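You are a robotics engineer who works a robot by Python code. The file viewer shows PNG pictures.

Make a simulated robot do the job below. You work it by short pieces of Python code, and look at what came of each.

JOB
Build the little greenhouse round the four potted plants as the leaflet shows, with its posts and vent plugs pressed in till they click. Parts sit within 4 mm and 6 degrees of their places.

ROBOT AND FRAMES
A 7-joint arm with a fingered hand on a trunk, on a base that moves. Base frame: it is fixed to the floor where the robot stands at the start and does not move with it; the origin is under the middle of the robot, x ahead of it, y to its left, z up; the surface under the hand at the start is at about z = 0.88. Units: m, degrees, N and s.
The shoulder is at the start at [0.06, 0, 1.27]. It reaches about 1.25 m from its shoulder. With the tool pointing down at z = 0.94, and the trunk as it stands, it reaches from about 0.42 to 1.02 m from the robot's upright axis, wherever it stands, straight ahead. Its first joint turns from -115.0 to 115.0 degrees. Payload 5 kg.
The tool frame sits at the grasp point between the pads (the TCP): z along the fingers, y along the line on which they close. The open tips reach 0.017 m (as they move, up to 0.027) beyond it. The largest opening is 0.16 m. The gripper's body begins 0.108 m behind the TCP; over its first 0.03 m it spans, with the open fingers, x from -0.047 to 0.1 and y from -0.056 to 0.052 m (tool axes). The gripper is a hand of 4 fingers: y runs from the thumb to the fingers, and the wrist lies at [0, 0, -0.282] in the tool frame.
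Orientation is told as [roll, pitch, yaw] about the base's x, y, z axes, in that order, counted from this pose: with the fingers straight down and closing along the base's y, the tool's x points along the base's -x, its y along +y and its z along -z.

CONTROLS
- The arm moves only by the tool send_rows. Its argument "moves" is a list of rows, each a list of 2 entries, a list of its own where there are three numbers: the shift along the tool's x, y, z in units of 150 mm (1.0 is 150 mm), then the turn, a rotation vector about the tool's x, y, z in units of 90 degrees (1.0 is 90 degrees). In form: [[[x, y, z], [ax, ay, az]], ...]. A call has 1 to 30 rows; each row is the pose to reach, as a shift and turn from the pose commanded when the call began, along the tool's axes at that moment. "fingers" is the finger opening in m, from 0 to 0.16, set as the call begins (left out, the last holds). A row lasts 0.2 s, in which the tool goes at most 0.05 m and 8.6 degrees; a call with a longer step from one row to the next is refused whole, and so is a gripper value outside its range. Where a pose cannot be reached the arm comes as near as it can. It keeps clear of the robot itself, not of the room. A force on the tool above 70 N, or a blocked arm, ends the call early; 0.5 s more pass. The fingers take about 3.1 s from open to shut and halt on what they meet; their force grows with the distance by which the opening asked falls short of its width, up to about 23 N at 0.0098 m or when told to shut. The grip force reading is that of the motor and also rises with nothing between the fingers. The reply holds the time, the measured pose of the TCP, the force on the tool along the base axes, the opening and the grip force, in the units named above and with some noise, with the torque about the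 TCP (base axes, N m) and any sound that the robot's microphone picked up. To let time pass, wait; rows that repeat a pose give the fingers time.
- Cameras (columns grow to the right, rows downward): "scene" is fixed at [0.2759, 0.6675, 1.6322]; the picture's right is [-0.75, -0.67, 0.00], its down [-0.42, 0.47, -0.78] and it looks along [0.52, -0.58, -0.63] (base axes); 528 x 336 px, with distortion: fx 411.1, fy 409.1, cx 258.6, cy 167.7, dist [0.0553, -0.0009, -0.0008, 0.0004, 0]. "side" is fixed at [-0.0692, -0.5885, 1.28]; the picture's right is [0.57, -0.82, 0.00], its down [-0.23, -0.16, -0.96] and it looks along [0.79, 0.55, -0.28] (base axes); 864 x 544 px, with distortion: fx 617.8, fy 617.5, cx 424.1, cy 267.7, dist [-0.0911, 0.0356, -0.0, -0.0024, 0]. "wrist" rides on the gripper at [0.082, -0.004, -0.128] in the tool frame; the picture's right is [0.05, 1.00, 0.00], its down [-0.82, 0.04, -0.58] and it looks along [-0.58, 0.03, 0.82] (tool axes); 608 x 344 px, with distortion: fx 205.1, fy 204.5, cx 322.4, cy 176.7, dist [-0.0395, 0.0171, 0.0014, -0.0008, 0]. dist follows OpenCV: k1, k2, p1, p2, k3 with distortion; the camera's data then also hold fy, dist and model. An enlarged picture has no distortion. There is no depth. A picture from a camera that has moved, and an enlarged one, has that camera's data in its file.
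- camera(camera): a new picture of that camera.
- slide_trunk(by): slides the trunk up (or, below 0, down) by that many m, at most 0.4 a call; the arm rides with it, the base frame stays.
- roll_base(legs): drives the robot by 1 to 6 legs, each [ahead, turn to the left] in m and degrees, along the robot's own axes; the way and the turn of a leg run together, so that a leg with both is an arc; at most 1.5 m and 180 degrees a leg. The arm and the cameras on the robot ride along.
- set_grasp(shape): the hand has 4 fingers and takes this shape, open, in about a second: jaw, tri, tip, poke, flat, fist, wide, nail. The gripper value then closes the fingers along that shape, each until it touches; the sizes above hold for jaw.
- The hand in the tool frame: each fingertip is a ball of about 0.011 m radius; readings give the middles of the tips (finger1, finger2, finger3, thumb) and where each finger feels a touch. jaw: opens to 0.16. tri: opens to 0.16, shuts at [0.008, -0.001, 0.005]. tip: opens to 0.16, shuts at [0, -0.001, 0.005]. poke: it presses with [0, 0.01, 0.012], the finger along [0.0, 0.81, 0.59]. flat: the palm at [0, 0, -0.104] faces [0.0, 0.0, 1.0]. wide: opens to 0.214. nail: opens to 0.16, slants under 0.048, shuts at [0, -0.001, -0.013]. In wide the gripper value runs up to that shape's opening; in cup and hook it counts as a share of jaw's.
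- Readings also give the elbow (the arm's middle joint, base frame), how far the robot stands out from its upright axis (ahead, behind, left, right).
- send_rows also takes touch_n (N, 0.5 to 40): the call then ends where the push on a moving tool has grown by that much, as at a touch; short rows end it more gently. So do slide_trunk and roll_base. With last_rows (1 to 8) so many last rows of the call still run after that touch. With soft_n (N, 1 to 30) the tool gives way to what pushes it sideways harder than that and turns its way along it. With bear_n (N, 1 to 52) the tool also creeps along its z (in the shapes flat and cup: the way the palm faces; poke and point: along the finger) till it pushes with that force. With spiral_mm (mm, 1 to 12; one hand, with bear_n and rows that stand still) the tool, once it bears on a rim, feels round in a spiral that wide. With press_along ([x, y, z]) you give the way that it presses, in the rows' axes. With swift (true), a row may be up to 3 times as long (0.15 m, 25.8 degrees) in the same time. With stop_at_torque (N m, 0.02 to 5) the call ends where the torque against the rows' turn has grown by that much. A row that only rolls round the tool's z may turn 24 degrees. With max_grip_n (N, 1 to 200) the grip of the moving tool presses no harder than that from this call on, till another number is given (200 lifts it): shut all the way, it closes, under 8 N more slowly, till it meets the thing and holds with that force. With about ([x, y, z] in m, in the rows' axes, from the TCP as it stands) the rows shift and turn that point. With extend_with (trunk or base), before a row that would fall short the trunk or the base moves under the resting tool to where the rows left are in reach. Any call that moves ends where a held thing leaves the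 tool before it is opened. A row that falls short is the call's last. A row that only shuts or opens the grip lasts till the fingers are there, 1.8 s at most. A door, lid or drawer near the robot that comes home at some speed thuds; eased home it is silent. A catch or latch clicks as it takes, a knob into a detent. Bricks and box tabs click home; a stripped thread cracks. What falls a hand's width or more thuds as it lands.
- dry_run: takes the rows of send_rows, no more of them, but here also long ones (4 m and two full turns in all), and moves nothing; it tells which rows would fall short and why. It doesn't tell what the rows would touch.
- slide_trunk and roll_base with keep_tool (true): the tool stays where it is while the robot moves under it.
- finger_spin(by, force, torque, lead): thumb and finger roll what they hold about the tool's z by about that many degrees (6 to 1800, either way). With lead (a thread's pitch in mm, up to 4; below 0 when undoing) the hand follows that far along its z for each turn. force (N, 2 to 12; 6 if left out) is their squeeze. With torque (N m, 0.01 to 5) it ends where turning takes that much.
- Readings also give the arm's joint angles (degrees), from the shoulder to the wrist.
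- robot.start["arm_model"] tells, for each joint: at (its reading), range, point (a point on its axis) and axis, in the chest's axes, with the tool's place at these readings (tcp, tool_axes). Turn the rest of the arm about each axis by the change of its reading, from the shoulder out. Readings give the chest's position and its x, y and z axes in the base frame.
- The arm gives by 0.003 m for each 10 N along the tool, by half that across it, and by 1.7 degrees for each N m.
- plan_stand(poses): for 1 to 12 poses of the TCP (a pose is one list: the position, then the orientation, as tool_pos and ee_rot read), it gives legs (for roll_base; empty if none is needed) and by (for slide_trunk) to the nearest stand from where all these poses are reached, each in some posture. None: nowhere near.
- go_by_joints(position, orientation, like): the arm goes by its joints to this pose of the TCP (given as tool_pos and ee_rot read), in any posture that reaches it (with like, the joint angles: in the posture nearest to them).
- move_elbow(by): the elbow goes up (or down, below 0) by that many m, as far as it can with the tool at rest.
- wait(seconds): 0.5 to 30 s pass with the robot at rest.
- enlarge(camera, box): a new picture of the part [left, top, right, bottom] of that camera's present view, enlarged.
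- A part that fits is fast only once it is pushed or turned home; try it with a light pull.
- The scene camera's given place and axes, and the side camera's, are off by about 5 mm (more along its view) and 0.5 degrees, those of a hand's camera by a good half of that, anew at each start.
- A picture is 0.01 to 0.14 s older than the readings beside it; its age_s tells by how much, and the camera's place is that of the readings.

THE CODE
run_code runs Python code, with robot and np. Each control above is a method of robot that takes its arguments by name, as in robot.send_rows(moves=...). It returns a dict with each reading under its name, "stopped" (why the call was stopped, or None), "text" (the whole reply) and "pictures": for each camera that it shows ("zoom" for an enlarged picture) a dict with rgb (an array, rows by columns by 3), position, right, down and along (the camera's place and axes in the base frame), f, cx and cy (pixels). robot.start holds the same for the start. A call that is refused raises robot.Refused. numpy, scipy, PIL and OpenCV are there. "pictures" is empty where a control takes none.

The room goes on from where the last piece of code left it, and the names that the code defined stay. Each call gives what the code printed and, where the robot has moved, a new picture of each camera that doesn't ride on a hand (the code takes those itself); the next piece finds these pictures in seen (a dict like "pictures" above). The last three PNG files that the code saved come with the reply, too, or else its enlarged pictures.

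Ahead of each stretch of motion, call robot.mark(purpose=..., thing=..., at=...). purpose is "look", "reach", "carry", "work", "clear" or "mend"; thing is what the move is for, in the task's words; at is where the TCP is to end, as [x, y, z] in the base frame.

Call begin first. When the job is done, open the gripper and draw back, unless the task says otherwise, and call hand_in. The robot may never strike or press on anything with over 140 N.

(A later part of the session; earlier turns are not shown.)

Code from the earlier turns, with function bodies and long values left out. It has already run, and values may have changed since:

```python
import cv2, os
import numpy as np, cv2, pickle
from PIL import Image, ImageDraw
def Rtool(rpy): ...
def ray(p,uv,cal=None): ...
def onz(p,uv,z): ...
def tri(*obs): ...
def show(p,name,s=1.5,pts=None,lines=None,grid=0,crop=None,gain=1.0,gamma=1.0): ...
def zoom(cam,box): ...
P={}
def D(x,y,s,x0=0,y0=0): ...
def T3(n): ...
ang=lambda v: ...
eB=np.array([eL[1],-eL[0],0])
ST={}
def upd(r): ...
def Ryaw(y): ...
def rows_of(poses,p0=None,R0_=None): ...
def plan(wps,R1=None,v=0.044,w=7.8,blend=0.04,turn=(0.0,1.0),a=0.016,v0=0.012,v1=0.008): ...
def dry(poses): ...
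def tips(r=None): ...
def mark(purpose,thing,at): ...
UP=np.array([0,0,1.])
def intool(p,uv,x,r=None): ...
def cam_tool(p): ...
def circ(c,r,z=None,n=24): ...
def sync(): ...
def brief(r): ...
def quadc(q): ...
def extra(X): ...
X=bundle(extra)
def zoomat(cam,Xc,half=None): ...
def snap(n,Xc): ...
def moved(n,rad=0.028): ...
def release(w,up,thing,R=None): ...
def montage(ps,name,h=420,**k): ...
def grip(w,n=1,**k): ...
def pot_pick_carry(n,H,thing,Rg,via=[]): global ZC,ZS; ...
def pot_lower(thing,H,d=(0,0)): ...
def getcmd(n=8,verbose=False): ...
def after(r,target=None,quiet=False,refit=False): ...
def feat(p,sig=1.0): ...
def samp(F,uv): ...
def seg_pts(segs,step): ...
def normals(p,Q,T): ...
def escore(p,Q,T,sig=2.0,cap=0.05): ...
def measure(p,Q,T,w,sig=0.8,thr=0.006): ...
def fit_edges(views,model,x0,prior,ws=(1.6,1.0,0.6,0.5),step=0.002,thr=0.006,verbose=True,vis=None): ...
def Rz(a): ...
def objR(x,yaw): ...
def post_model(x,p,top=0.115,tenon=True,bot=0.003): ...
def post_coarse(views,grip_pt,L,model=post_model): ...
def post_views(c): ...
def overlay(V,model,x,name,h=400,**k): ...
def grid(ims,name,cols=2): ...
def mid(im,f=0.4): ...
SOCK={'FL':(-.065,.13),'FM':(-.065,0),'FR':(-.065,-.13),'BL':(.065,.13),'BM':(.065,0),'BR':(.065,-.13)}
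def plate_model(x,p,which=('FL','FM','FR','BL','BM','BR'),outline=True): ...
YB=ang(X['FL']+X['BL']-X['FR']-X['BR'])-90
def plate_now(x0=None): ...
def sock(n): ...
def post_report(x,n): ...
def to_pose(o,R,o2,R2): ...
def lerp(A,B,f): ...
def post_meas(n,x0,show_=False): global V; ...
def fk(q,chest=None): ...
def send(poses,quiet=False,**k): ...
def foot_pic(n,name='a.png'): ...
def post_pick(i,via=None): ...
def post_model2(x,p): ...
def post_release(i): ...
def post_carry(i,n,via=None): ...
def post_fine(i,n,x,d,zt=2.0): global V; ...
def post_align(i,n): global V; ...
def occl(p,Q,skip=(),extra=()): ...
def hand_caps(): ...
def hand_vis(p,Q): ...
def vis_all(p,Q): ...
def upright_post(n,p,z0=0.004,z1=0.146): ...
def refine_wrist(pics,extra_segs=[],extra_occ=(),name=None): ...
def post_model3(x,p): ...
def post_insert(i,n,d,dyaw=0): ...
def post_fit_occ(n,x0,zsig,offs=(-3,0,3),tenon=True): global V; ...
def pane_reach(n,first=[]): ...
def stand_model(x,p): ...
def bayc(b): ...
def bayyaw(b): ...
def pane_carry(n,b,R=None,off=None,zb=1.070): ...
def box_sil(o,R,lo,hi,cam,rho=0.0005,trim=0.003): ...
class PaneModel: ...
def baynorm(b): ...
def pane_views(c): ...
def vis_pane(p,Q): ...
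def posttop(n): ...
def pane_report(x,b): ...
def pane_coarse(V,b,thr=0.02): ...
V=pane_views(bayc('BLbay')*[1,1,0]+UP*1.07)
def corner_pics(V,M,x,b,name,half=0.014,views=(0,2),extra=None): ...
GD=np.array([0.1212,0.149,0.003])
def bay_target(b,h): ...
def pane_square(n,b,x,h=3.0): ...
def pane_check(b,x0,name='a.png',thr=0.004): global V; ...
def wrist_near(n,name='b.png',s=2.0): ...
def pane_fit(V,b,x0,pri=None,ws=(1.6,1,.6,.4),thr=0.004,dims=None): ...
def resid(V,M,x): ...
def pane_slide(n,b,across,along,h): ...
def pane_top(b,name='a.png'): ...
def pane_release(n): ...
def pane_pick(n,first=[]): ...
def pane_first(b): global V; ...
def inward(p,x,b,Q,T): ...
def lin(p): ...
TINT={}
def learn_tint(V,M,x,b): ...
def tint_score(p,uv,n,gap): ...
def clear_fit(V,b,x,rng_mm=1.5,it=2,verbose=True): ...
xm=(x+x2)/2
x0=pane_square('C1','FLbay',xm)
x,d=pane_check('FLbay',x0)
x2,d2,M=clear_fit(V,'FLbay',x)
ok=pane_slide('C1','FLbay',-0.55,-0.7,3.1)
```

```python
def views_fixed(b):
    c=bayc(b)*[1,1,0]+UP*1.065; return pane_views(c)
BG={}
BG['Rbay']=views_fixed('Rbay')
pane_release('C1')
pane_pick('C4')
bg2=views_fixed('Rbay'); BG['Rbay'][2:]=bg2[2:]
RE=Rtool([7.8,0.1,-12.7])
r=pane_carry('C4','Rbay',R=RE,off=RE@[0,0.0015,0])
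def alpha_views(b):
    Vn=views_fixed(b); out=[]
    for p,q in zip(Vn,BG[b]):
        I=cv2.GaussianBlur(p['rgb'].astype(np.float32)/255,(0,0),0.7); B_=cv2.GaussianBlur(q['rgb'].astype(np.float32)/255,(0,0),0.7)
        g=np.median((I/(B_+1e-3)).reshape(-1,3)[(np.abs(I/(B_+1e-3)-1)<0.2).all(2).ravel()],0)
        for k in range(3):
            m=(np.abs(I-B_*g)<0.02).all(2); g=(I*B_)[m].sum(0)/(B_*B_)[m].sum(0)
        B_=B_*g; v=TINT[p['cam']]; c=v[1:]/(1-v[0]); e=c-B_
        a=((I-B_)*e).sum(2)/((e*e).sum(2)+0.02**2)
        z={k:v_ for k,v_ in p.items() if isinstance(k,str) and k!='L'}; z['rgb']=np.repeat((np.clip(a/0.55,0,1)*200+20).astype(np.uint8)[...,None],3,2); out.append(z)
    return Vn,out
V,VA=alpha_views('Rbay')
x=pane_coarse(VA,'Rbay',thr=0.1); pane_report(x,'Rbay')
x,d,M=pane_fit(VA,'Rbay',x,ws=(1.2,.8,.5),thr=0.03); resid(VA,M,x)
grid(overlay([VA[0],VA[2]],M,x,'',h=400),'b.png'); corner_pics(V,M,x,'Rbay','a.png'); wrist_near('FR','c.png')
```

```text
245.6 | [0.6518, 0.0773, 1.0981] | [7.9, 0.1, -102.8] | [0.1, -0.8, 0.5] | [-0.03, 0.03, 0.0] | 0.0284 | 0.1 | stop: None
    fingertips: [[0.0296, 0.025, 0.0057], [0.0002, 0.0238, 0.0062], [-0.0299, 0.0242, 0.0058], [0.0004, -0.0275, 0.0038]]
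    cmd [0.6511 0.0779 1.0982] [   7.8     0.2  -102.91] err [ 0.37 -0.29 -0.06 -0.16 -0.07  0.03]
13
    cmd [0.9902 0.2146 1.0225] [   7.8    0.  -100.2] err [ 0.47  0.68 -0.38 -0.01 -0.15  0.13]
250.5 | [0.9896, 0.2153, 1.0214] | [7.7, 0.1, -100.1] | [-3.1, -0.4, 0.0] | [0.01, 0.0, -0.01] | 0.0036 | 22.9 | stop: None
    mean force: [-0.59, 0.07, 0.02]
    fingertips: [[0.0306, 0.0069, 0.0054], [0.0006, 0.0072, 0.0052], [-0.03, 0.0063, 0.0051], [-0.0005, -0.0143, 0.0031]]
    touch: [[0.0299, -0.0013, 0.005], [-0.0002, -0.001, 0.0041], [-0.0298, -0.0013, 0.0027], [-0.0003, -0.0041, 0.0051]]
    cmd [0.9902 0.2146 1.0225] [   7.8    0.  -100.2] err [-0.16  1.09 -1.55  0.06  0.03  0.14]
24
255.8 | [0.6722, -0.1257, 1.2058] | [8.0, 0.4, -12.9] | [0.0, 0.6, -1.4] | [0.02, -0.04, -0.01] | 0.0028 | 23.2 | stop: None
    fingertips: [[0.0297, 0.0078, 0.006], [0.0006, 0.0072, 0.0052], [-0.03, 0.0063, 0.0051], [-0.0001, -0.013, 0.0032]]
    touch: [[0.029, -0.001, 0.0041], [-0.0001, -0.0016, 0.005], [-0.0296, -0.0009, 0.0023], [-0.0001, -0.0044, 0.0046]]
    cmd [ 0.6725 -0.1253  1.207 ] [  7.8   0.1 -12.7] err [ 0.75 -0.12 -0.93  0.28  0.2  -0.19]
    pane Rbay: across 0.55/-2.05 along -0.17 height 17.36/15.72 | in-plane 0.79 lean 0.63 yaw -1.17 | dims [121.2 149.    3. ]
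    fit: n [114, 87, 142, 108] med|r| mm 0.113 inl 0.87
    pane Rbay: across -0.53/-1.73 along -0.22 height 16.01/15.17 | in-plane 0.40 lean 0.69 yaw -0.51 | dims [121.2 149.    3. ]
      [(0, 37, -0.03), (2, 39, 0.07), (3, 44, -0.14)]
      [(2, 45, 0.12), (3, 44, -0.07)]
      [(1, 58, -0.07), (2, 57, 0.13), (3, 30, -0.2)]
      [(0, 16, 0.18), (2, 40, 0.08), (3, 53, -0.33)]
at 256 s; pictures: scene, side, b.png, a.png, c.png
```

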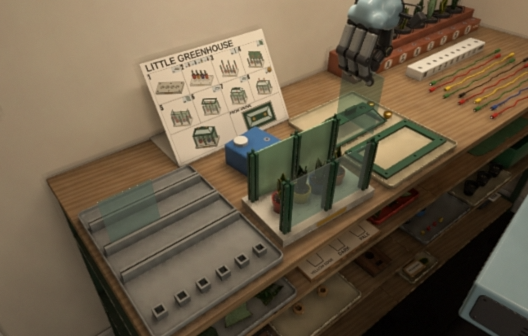

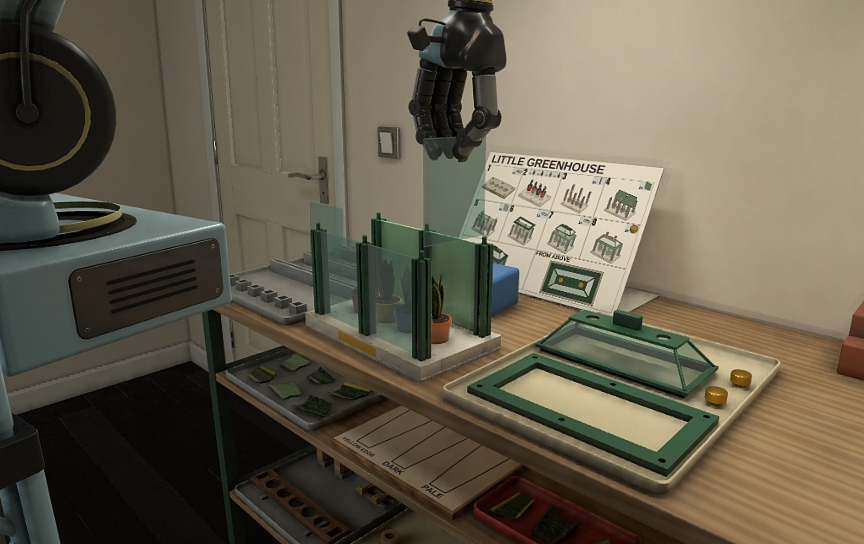

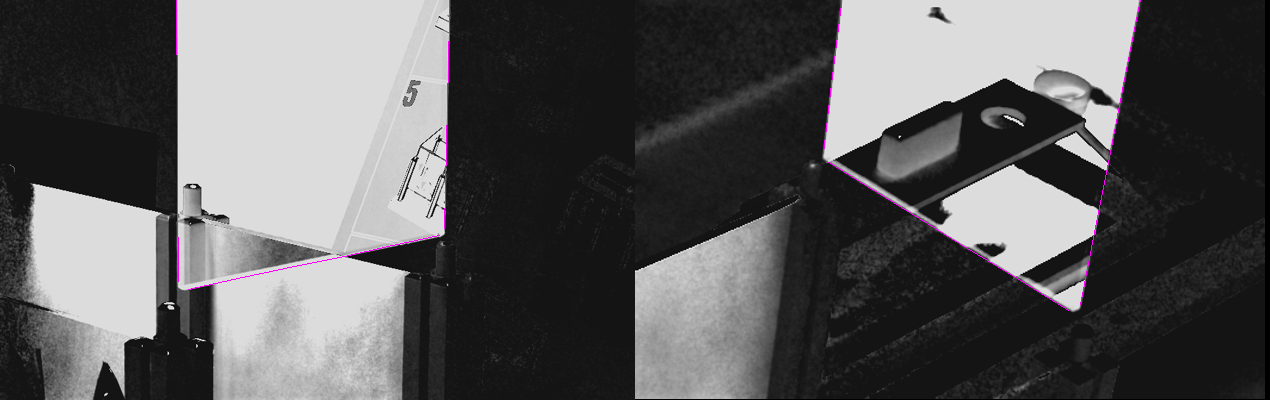

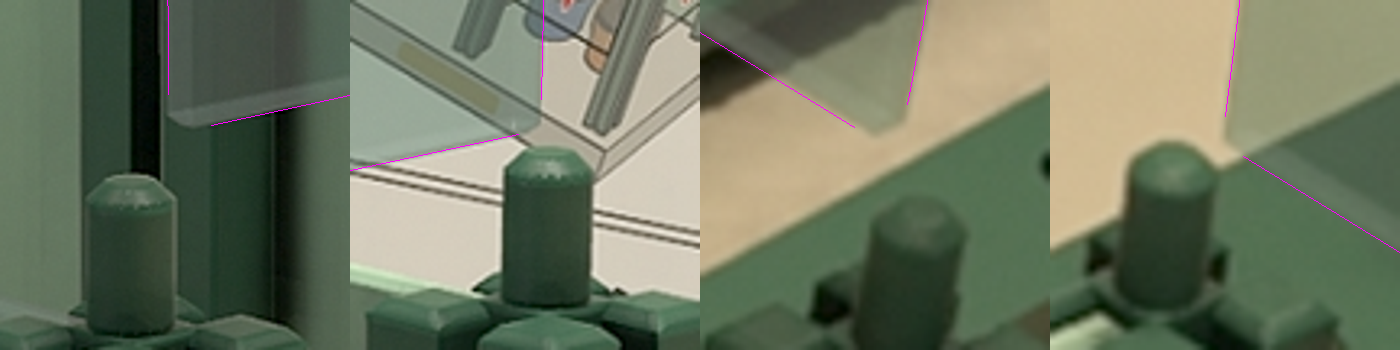

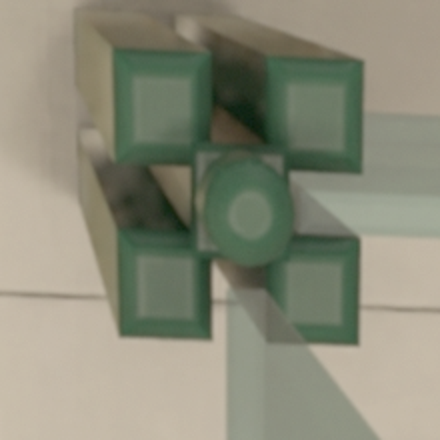

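```python
x0=pane_square('C4','Rbay',x)
def clear_check(b,x0,near):
    global V,VA
    V,VA=alpha_views(b)
    x,d,M=pane_fit(VA,b,x0,ws=(2,1.2,.8,.5),thr=0.03); resid(VA,M,x)
    x2,d2,M2=pane_fit(V,b,x,ws=(.6,.4))
    corner_pics(V,M,x,b,'a.png'); wrist_near(near,'b.png'); return x,d
x,d=clear_check('Rbay',x0,'FR')
```

```text
cmd [ 0.6712 -0.1256  1.1944] [  8.49  -0.3  -12.14] err [ 1.02  1.28 -0.96  0.08  0.26  0.06]
    F [-0.6, 0.0, -0.6]
    fit: n [118, 74, 152, 95] med|r| mm 0.126 inl 0.91
    pane Rbay: across -0.53/-0.06 along -0.19 height 3.69/3.69 | in-plane -0.00 lean 0.21 yaw 0.27 | dims [121.2 149.    3. ]
      [(0, 39, -0.07), (2, 45, 0.08), (3, 47, -0.22)]
      [(2, 38, 0.18), (3, 36, -0.06)]
      [(1, 58, -0.08), (2, 59, 0.09), (3, 36, -0.14)]
      [(0, 16, 0.08), (2, 33, 0.07), (3, 46, -0.25)]
    fit: n [148, 111, 150, 97] med|r| mm 0.07 inl 0.91
    pane Rbay: across -0.35/-0.03 along -0.10 height 3.59/3.39 | in-plane 0.10 lean 0.15 yaw 0.20 | dims [121.2 149.    3. ]
at 257 s; pictures: scene, side, a.png, b.png
```

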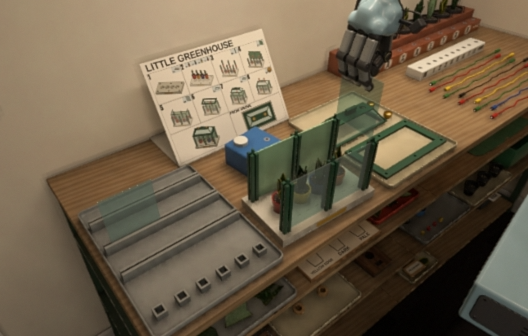

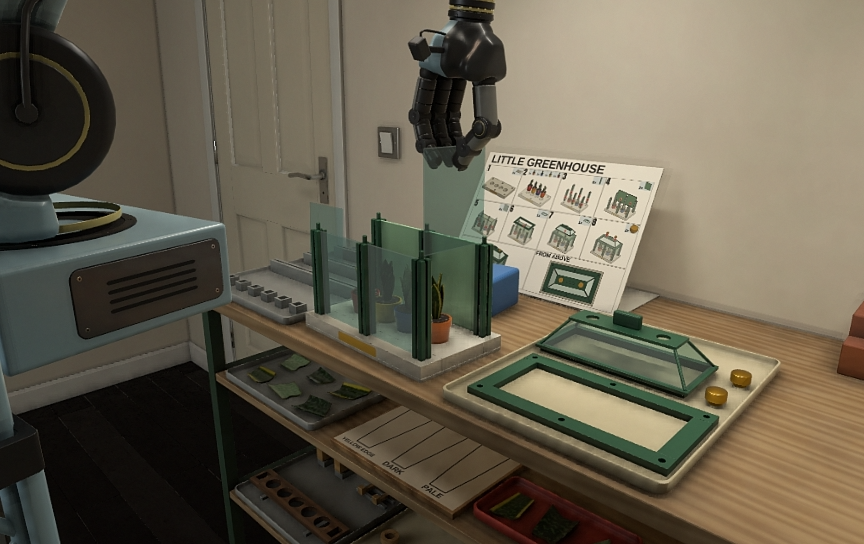

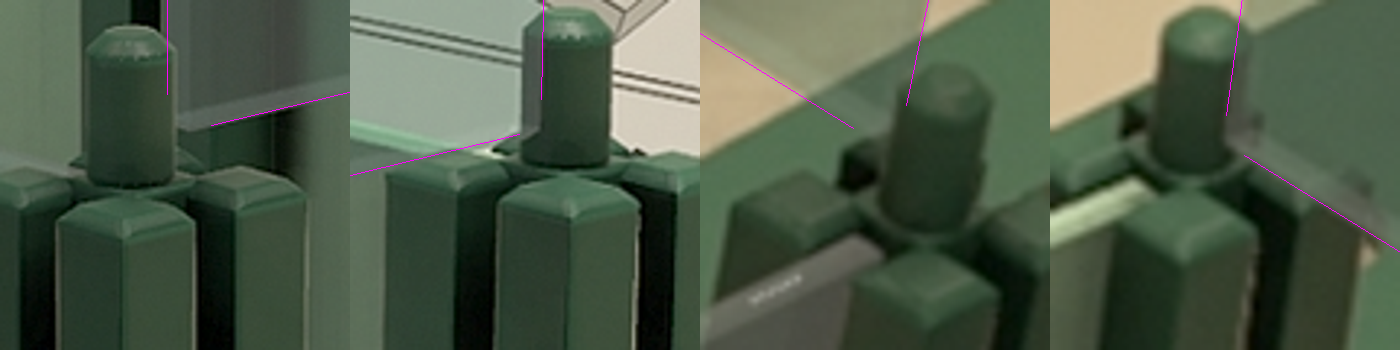

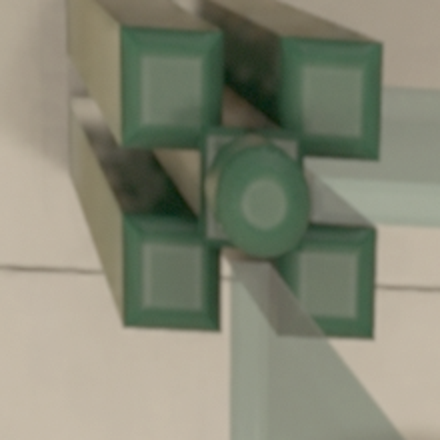

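```python
ok=pane_slide('C4','Rbay',-0.1,-0.1,3.5)
c=bayc('Rbay')+UP*0.14; xx=np.r_[bayc('Rbay'),0,0,0,GD]; tl=[[bayc('Rbay')+UP*.149+s*eB*.05 for s in (-1,1)]]
montage([zoomat('side',c),zoomat('scene',c)],'d.png',h=360,lines=tl,gamma=0.8)
if ok:
    BG['Lbay']=views_fixed('Lbay')
    pane_release('C4')
    pane_pick('C3')
    bg2=views_fixed('Lbay'); BG['Lbay'][2:]=bg2[2:]
    RE=Rtool([8.0,0.0,-12.5])
    r=pane_carry('C3','Lbay',R=RE,off=RE@[0,0.0015,0])
    V,VA=alpha_views('Lbay')
    x=pane_coarse(VA,'Lbay',thr=0.1); pane_report(x,'Lbay')
    x,d,M=pane_fit(VA,'Lbay',x,ws=(1.2,.8,.5),thr=0.03); resid(VA,M,x)
    x2,d2,M2=pane_fit(V,'Lbay',x,ws=(.6,.4))
    os.replace('d.png','b.png'); Image.open('b.png').save('b.png'); corner_pics(V,M,x,'Lbay','a.png'); wrist_near('FL','c.png')
```

```text
264.8 | [0.6722, -0.124, 1.0413] | [8.5, -0.1, -12.1] | [0.5, -0.1, 3.8] | [0.03, -0.01, 0.02] | 0.0027 | 23.0 | stop: None
    fingertips: [[0.0296, 0.0074, 0.006], [0.0006, 0.0072, 0.0052], [-0.03, 0.0063, 0.0051], [-0.0001, -0.013, 0.0032]]
    touch: [[0.0301, 0.0003, 0.0044], [0.0003, 0.0, 0.0037], [-0.0304, -0.0004, 0.0028], [0.0005, -0.0036, 0.0041]]
    cmd [ 0.6711 -0.1255  1.0401] [  8.49  -0.3  -12.14] err [1.63 1.26 0.83 0.07 0.13 0.04]
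    went down 153.5 of 153.5
267.1 | [0.6703, -0.1248, 1.0986] | [8.5, -0.2, -12.1] | [-0.8, 0.1, 0.4] | [0.0, 0.04, 0.01] | 0.027 | 0.0 | stop: None
    fingertips: [[0.0295, 0.0243, 0.006], [0.0002, 0.0248, 0.0073], [-0.0301, 0.0236, 0.006], [0.0, -0.0255, 0.004]]
    cmd [ 0.6711 -0.1255  1.0981] [  8.49  -0.3  -12.14] err [-0.01  0.33 -0.1   0.05  0.1  -0.  ]
20
    cmd [0.9264 0.372  1.0225] [   7.8    0.  -100.2] err [ 0.92  0.75 -0.28 -0.13 -0.03 -0.11]
273.2 | [0.9262, 0.372, 1.022] | [7.7, -0.1, -100.2] | [-2.5, 0.5, 0.8] | [-0.02, 0.04, -0.02] | 0.0 | 23.2 | stop: None
    mean force: [-0.74, 0.2, 0.08]
    fingertips: [[0.0301, 0.0088, 0.0064], [0.0002, 0.0093, 0.0066], [-0.0297, 0.009, 0.0066], [0.0004, -0.0123, 0.0034]]
    touch: [[0.0298, 0.0002, 0.0041], [-0.0006, 0.0006, 0.0046], [-0.0301, -0.0004, 0.005], [-0.0005, -0.0026, 0.0063]]
    cmd [0.9264 0.372  1.0225] [   7.8    0.  -100.2] err [-0.62  0.5  -1.22 -0.1   0.11 -0.09]
22
278.3 | [0.7293, 0.1279, 1.2063] | [8.0, -0.2, -12.3] | [0.5, -0.3, 0.0] | [-0.01, 0.0, 0.0] | 0.0 | 22.6 | stop: None
    fingertips: [[0.0296, 0.0087, 0.0049], [0.0002, 0.0093, 0.0066], [-0.0297, 0.009, 0.0066], [0.0004, -0.0123, 0.0034]]
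    touch: [[0.0296, 0.001, 0.0037], [-0.0005, 0.0013, 0.0045], [-0.0302, 0.0006, 0.0051], [0.0003, -0.0026, 0.0047]]
    cmd [0.7295 0.1283 1.207 ] [  8.    0.  -12.5] err [ 0.39 -0.19 -0.82 -0.09 -0.2   0.17]
    pane Lbay: across -1.04/-1.30 along -0.04 height 15.93/15.51 | in-plane 0.20 lean 1.22 yaw -0.13 | dims [121.2 149.    3. ]
    fit: n [146, 111, 103, 71] med|r| mm 0.063 inl 0.85
    pane Lbay: across -0.10/-0.42 along 0.17 height 15.82/15.46 | in-plane 0.17 lean 0.68 yaw -0.15 | dims [121.2 149.    3. ]
      [(0, 58, -0.01), (2, 45, -0.0), (3, 49, -0.04)]
      [(1, 6, 0.33), (2, 59, 0.05), (3, 51, -0.04)]
      [(1, 43, -0.02), (2, 58, 0.02), (3, 27, -0.82)]
      [(0, 12, 0.3), (2, 34, 0.07), (3, 46, -0.79)]
    fit: n [153, 141, 137, 104] med|r| mm 0.084 inl 0.98
    pane Lbay: across 0.11/0.14 along -0.14 height 15.68/15.49 | in-plane 0.09 lean 0.59 yaw 0.01 | dims [121.2 149.    3. ]
at 278 s; pictures: scene, side, b.png, a.png, c.png
```

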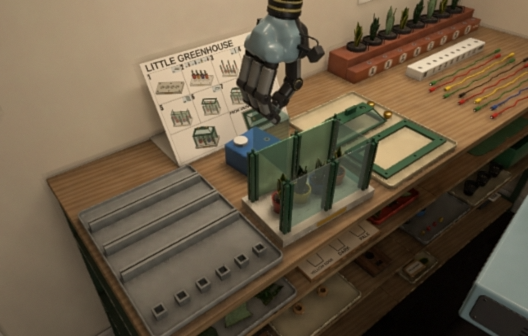

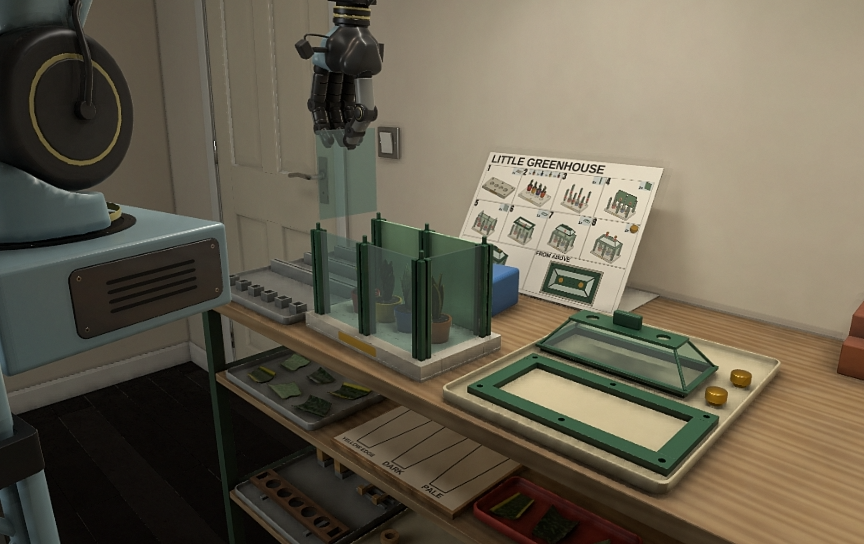

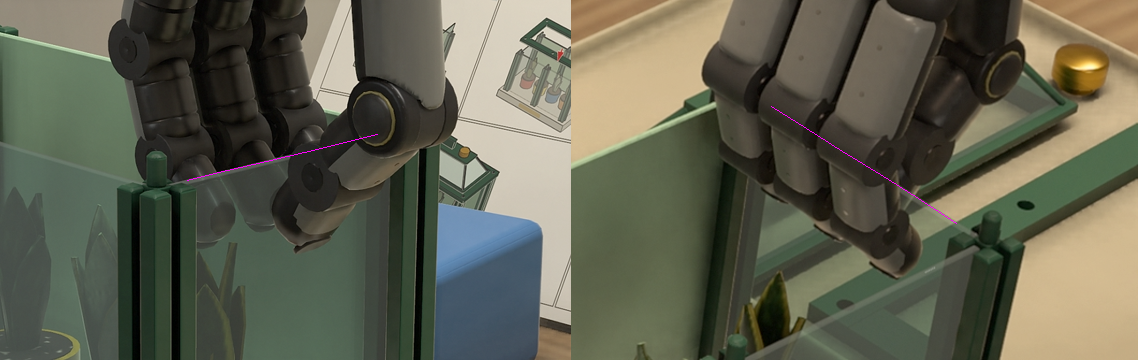

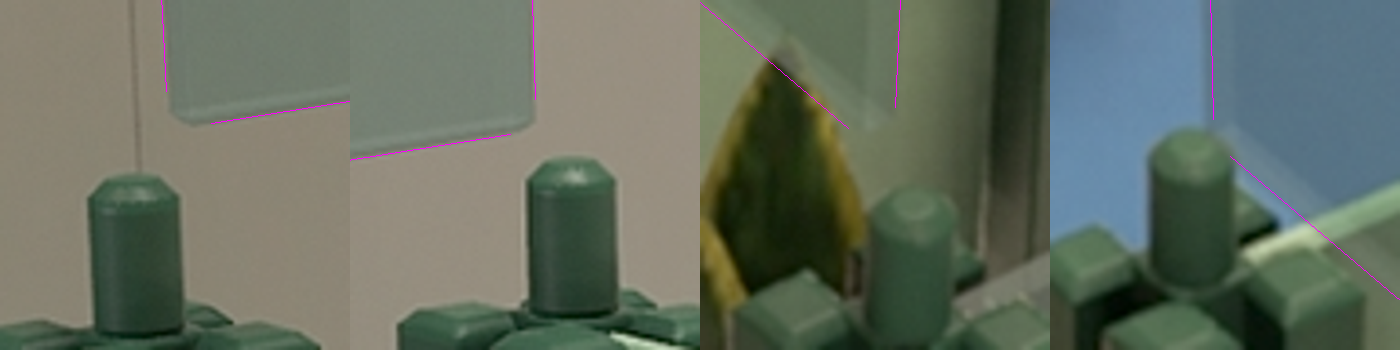

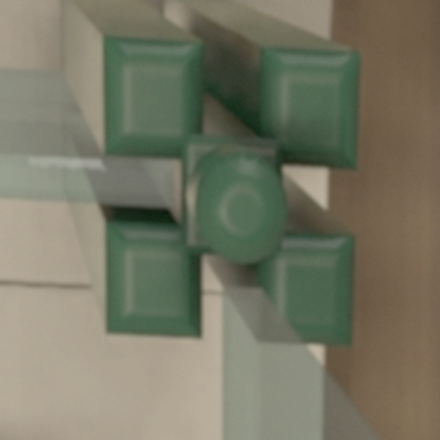

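```python
p0=ST['p'].copy(); R=ST['R']; Rb=Rz(baynorm('Lbay')); h=15.6; D_=h+150
dd=Rb@[-0.0001,0.0001,0]; dl=Rb@[-0.0013,0,0]
mark('carry','clear pane 3',p0+dd+dl-UP*D_/1000)
zs=[3,7.5,12,h-1,h+1,h+4,h+8]+list(np.linspace(h+14,D_-9,10))+[D_-5,D_-2.5,D_-1,D_,D_+0.8]
r=send([(p0+dd+dl*max(0,z-h)/150-UP*z/1000,R) for z in zs],touch_n=6)
print((p0[2]-ST['m'][0][2])*1000,D_)
c=bayc('Lbay')+UP*0.14; tl=[[bayc('Lbay')+UP*.149+s*eB*.05 for s in (-1,1)]]
montage([zoomat('side',c),zoomat('scene',c)],'a.png',h=360,lines=tl,gamma=0.8)
P['fs']=zoom('side',[455,290,735,490]); show(P['fs'],'b.png',1.6,grid=50,pts=[X[n] for n in X if n[0] in 'fre' and n!='red'])
```

```text
286.3 | [0.728, 0.1273, 1.0408] | [8.0, -0.2, -12.3] | [-0.7, -0.6, 2.9] | [0.01, -0.05, -0.04] | 0.0 | 23.4 | stop: None
    fingertips: [[0.0296, 0.0087, 0.0049], [0.0002, 0.0093, 0.0066], [-0.0295, 0.008, 0.006], [0.0004, -0.0123, 0.0034]]
    touch: [[0.0304, 0.0009, 0.0042], [-0.0001, 0.0012, 0.0047], [-0.0307, 0.0004, 0.005], [-0.0005, -0.0021, 0.0051]]
    cmd [0.7291 0.127  1.0406] [  8.    0.  -12.5] err [-0.08  0.31  0.14 -0.08 -0.2   0.12]
166.25992453072902 165.6
at 286 s; pictures: scene, side, a.png, b.png
```

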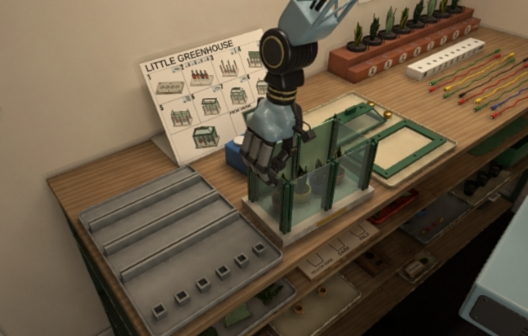

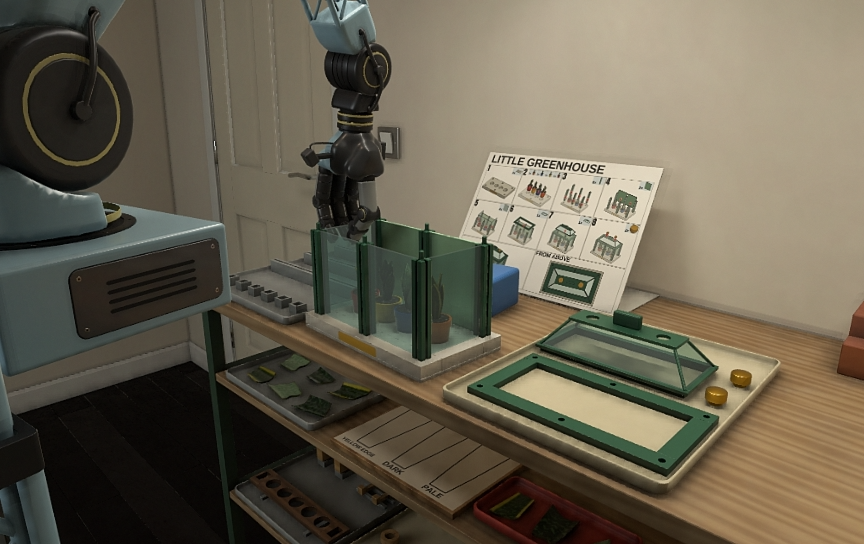

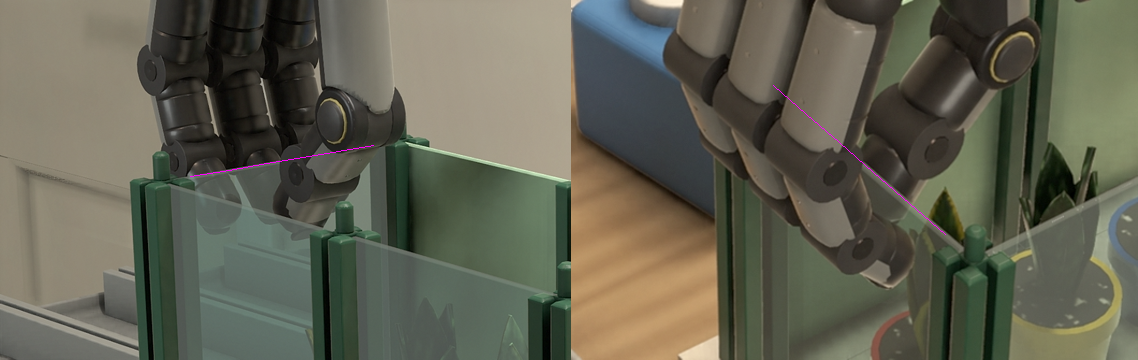

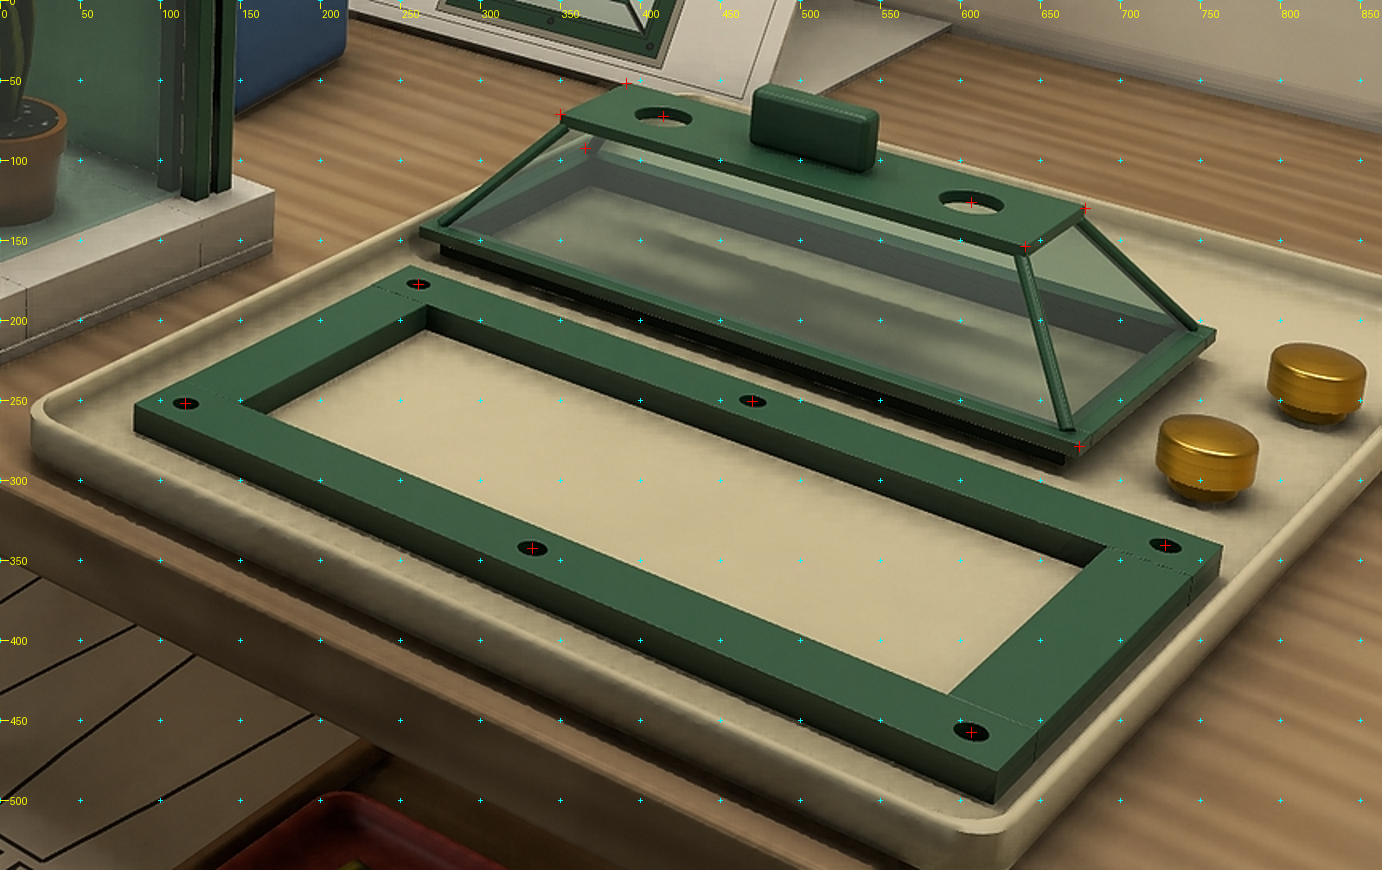

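```python
def circ_segs(c,R,r,n=12):
    a=np.linspace(0,2*np.pi,n+1); Q=c+(r*np.c_[np.cos(a),np.sin(a),0*a])@R.T; return [(Q[i],Q[i+1]) for i in range(n)]
FD=np.array([0.0765,0.1415,0.0525,0.118,0.0045])
def frame_model(x,p,dims=None,holes=True,low=False):
    a,b,ia,ib,hr=FD if dims is None else dims; R=objR(x,YB); o=x[:3]; S=[]; t=.004
    for s in (-1,1):
        S+=[((s*a,-b+t,0),(s*a,b-t,0)),((-a+t,s*b,0),(a-t,s*b,0)),((s*ia,-ib+t,0),(s*ia,ib-t,0)),((-ia+t,s*ib,0),(ia-t,s*ib,0))]
    S=[(o+R@np.array(A),o+R@np.array(B)) for A,B in S]
    if holes:
        for n in SOCK: S+=circ_segs(o+R@np.r_[SOCK[n],0],R,hr)
    return S
Cf=np.mean([X['f'+n] for n in SOCK],0); yf=ang(X['fFL']+X['fBL']-X['fFR']-X['fBR'])-90
Vf=[zoomat('side',Cf,140),zoomat('scene',Cf,62)]
xf,sd=fit_edges(Vf,lambda y,p:frame_model(y,p,y[6:]),np.r_[Cf,0,0,yf-YB,FD],[.002]*3+[.3,.3,1]+[.002]*4+[.0005],ws=(1.5,.8,.5),vis=hand_vis); print(xf,Cf,yf-YB); FD=xf[6:].copy(); XF=xf[:6].copy()
Rf=objR(XF,YB)
for nm,xy,z in [('rim inner top',(500,598),0.897),('rim outer top',(500,612),0.897),('eave L',(419,228),0.8966),('eave R',(1078,444),0.8966)]:
    print(nm,Rf.T@(onz(P['fs'],D(*xy,1.6),z)-XF[:3])*1000)
for nm,xy in [('rim',(1100,783))]: print(nm,Rf.T@(onz(P['ct'],D(*xy,2.75),0.897)-XF[:3])*1000)
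print('rim corner height',tri((P['st'],D(1135,858,1.75)),(P['ct'],D(1366,557,2.75))))
z=zoomat('scene',XF[:3]-Rf[:,0]*0.09,30)
Ls=[[XF[:3]+Rf@[-a,s,dz] for s in (-.03,.03)] for a,dz in ((.0765,0),(.105,0.002),(.105,-0.01))]
show(z,'a.png',1.6,lines=Ls,gamma=0.8)
```

```text
fit: n [888, 858] med|r| mm 0.085 inl 0.94
[ 0.638  -0.3568  0.8945 -0.0296 -0.003   2.8628  0.0769  0.1419  0.053   0.1183  0.004 ] [ 0.6383 -0.357   0.8944] 2.9124611132178586
rim inner top [-97.9236 -10.6594   2.5228]
rim outer top [-104.0913  -14.6899    2.5217]
eave L [103.3634 156.382    2.1783]
eave R [105.5278 -88.3639   2.0555]
rim [-123.1915   53.5367    2.5585]
rim corner height (array([ 0.5111, -0.4892,  0.8947]), [2.02, 2.02])
at 286 s; pictures: a.png
```

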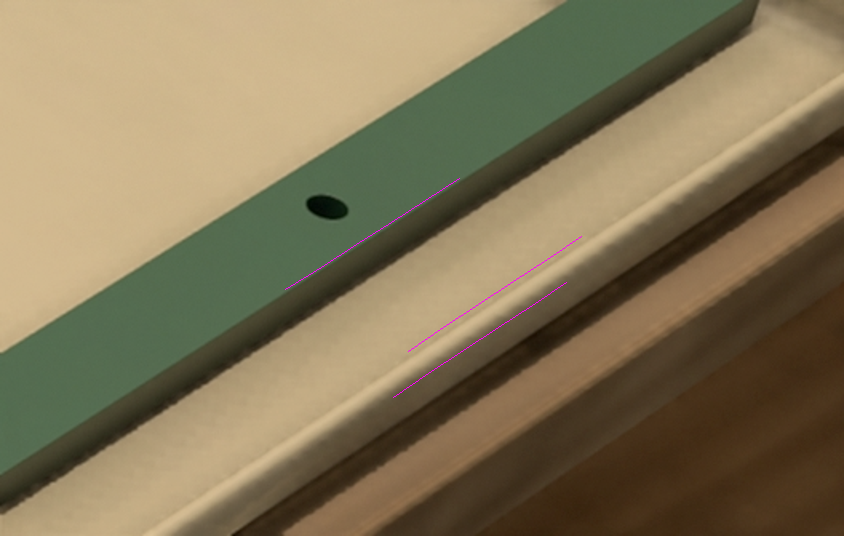

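```python
snap('frame',X['fFM']); snap('roof',X['rR'])
pane_release('C3')
RF=Ryaw(YB+XF[5]-90); g=XF[:3]+RF@[0,0.001,0]; g[2]=0.900
mark('reach','top frame',g)
p0=ST['p'].copy()
ps=plan([np.r_[(p0[:2]*.7+g[:2]*.3),1.125],g+UP*0.21,g+UP*0.018],RF,blend=[0.1,0.11],turn=(0.0,0.72),v1=0.006); print(len(ps))
r=send(ps,fingers=0.156)
moved('frame',0.012); moved('roof',0.02)
Wa=zoomat('wrist',ST['p']-UP*0.01+RF@[0,-0.085,0],70); Wb=zoomat('wrist',ST['p']-UP*0.01+RF@[0.015,0.085,0],70)
Ls=[[XF[:3]+Rf@[a,s,0] for s in (-.05,.05)] for a in (-.0769,.0769,-.105,.104)]
montage([Wa,Wb],'a.png',h=400,lines=Ls,gamma=0.7)
montage([zoomat('side',XF[:3]-Rf[:,0]*.085+UP*.01),zoomat('scene',XF[:3]+Rf[:,0]*.085+UP*.01,30)],'b.png',h=420,lines=Ls,gamma=0.7)
```

```text
288.7 | [0.7289, 0.1272, 1.0969] | [8.0, -0.2, -12.2] | [0.4, 0.5, 0.0] | [-0.02, 0.01, 0.0] | 0.0282 | 0.0 | stop: None
    fingertips: [[0.0302, 0.0237, 0.0059], [-0.0002, 0.0237, 0.0055], [-0.0298, 0.0237, 0.0063], [0.0002, -0.0275, 0.0038]]
    cmd [0.7291 0.127  1.0986] [  8.    0.  -12.5] err [ 0.34  0.44 -1.38 -0.08 -0.19  0.22]
20
293.0 | [0.6383, -0.3573, 0.9166] | [0.0, 0.1, -99.8] | [0.3, 0.7, 0.2] | [0.03, 0.01, -0.02] | 0.1557 | 0.1 | stop: None
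    fingertips: [[0.0302, 0.088, 0.0059], [-0.0001, 0.0883, 0.0065], [-0.0301, 0.089, 0.0067], [0.0002, -0.0906, 0.0037]]
    cmd [ 0.639 -0.357  0.918] [  0.    0.  -99.8] err [ 0.31 -0.3  -0.79  0.11 -0.02  0.01]
moved frame {'side': (np.float64(62.7), np.float64(25.8), 0.95), 'scene': (np.float64(0.0), np.float64(0.0), 1.0)}
moved roof {'side': (np.float64(0.0), np.float64(0.0), 0.97), 'scene': (np.float64(0.0), np.float64(0.0), 1.0)}
at 293 s; pictures: scene, side, a.png, b.png
```

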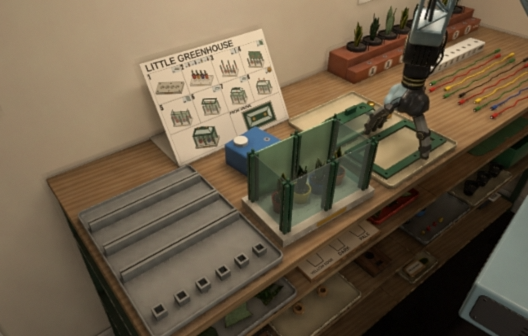

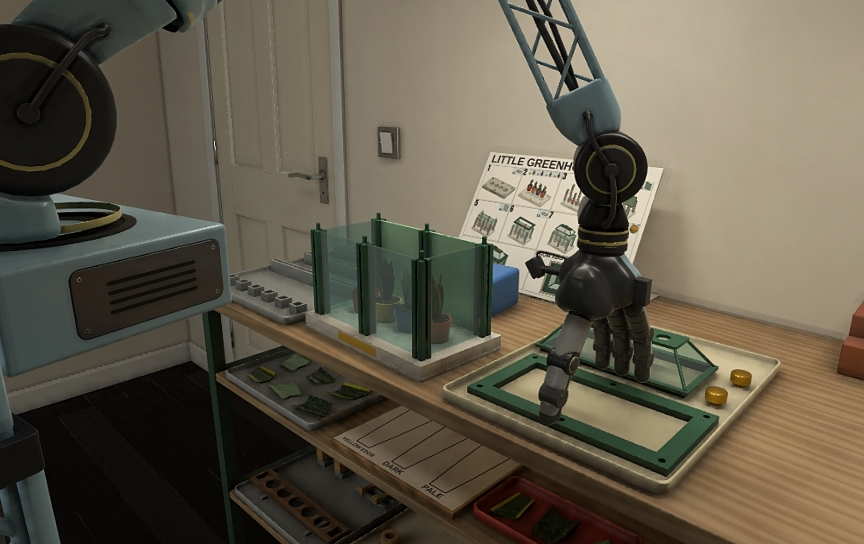

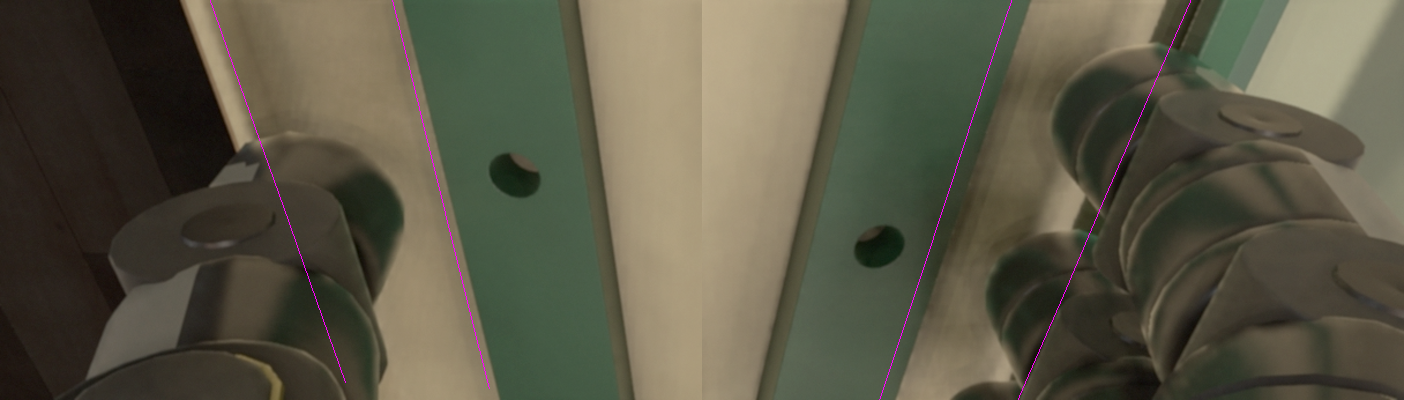

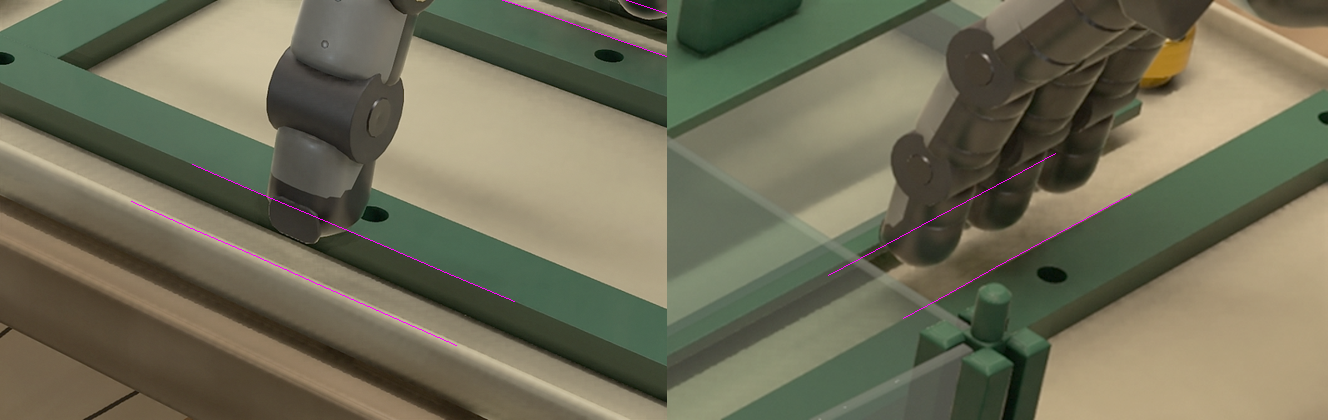

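```python
def wtool(p,uv,zt):
    pm,Rm=cam_tool(p); o,d=ray(p,uv); o=Rm.T@(o-pm); d=Rm.T@d[0]; return o+d*(zt-o[2])/d[2]
s=400/Wa['rgb'].shape[0]; w0=int(Wa['rgb'].shape[1]*s); zt=ST['m'][0][2]-0.8945
print('frame front edge',wtool(Wa,D(451,200,s),zt)*1000,'back edge',wtool(Wb,D(953-w0,240,s),zt)*1000)
print('holes',wtool(Wa,D(515,175,s),zt)*1000,wtool(Wb,D(879-w0,246,s),zt)*1000)
print('rim inner',wtool(Wa,D(240,60,s),zt)*1000,'eave',wtool(Wb,D(1215-w0,20,s),zt-.002)*1000)
F=np.array(ST['r']['fingertips'])
for nm,p,uv,k in (('thumb',Wa,D(402,222,s),3),('mid',Wb,D(986-w0,292,s),1),('f1',Wb,D(1052-w0,116,s),0)):
    pm,Rm=cam_tool(p); o,d=ray(p,uv); o=Rm.T@(o-pm); d=Rm.T@d[0]; print(nm,'silhouette distance from tip centre mm',np.linalg.norm(np.cross(F[k]-o,d))*1000)
Image.new('RGB',(8,8)).save('a.png')
```

```text
frame front edge [ -6.7377 -77.4136  22.7097] back edge [ 0.6777 77.8663 22.7097]
holes [ -1.2477 -65.4468  22.7097] [-1.1689 65.2735 22.7097]
rim inner [  17.2854 -105.4946   22.7097] eave [ 41.0886 104.7715  20.7097]
thumb silhouette distance from tip centre mm 12.874928993472782
mid silhouette distance from tip centre mm 9.506138956110547
f1 silhouette distance from tip centre mm 9.488890932264932
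at 293 s; pictures: a.png
```

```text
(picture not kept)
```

```python
p0=ST['p'].copy(); R=ST['R']; mark('reach','top frame',p0-UP*0.017)
r=send([(p0-UP*z/1000,R) for z in (3,6.5,10,12.5,14.5,15.7,16.6,17.4,18.2)],touch_n=2.5)
montage([zoomat('side',XF[:3]-Rf[:,0]*.085,45),zoomat('wrist',ST['p']+RF@[0.015,0.085,0],60)],'a.png',h=400,gamma=0.7)
```

```text
295.5 | [0.6395, -0.3567, 0.9018] | [0.1, 0.1, -99.8] | [-0.9, 0.1, 1.6] | [0.04, -0.02, -0.01] | 0.1557 | 0.0 | stop: stopped in row 9: the force on the tool changed by as much as was asked; the commanded pose now lies on the row's line, as far along as the tool got
    fingertips: [[0.0302, 0.088, 0.0059], [-0.0001, 0.0883, 0.0065], [-0.0301, 0.089, 0.0067], [0.0002, -0.0906, 0.0037]]
    touch: [-, [0.0003, 0.0878, 0.0165], [-0.03, 0.0881, 0.0159], [-0.0007, -0.0887, 0.0141]]
    stopped in row 9: the force on the tool changed by as much as was asked; the commanded pose now lies on the row's line, as far along as the tool got
    cmd [ 0.6388 -0.3569  0.902 ] [  0.04  -0.   -99.82] err [ 0.88  0.2  -0.63  0.11 -0.06 -0.  ]
at 295 s; pictures: scene, side, a.png
```

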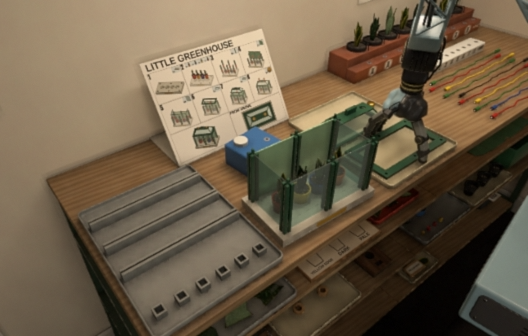

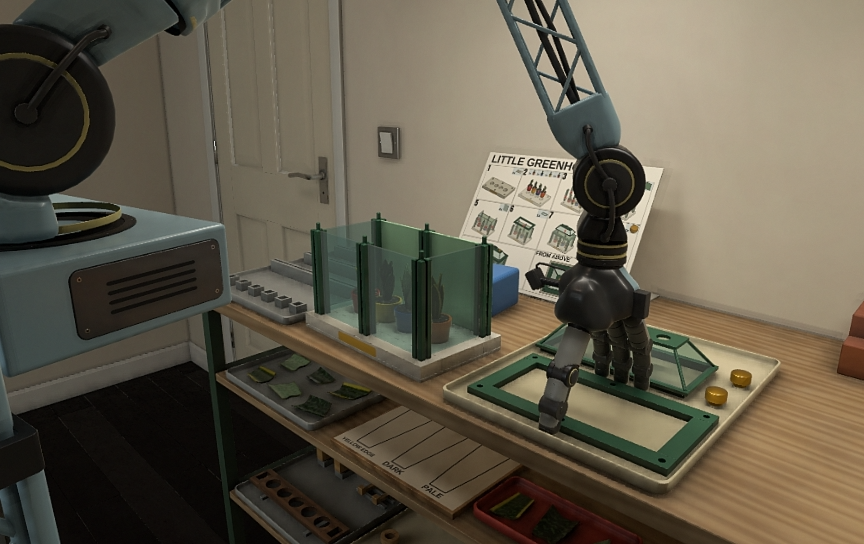

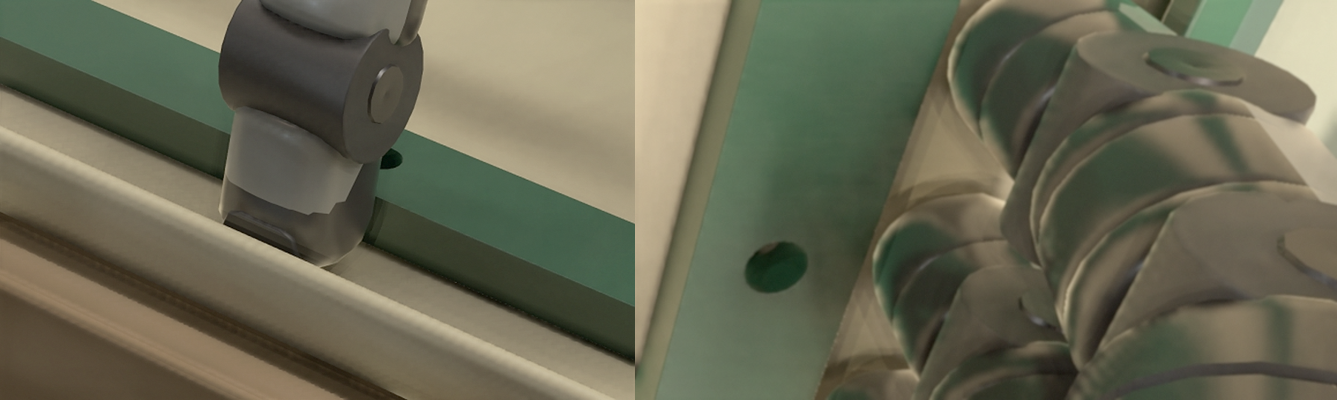

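```python
mark('reach','top frame',ST['p'])
r=grip(0.144)
montage([zoomat('side',XF[:3]-Rf[:,0]*.085,45),zoomat('wrist',ST['p']+RF@[0.015,0.085,0],60)],'a.png',h=400,gamma=0.7)
```

```text
296.2 | [0.6394, -0.3567, 0.9021] | [0.0, 0.1, -99.8] | [0.6, 0.2, 2.4] | [0.06, 0.02, -0.01] | 0.1509 | 15.8 | stop: None
    mean force: [0.06, -0.17, 1.52]
    fingertips: [[0.0301, 0.0846, 0.0079], [0.0004, 0.0845, 0.0067], [-0.0298, 0.085, 0.0054], [0.0002, -0.0896, 0.0041]]
    touch: [[0.0297, 0.0773, 0.0075], [0.0001, 0.0781, 0.0089], [-0.0302, 0.077, 0.0075], [0.0007, -0.079, 0.0066]]
    cmd [ 0.6388 -0.3569  0.902 ] [  0.04  -0.   -99.82] err [ 0.72  0.23 -0.34  0.13  0.03 -0.01]
at 296 s; pictures: scene, side, a.png
```

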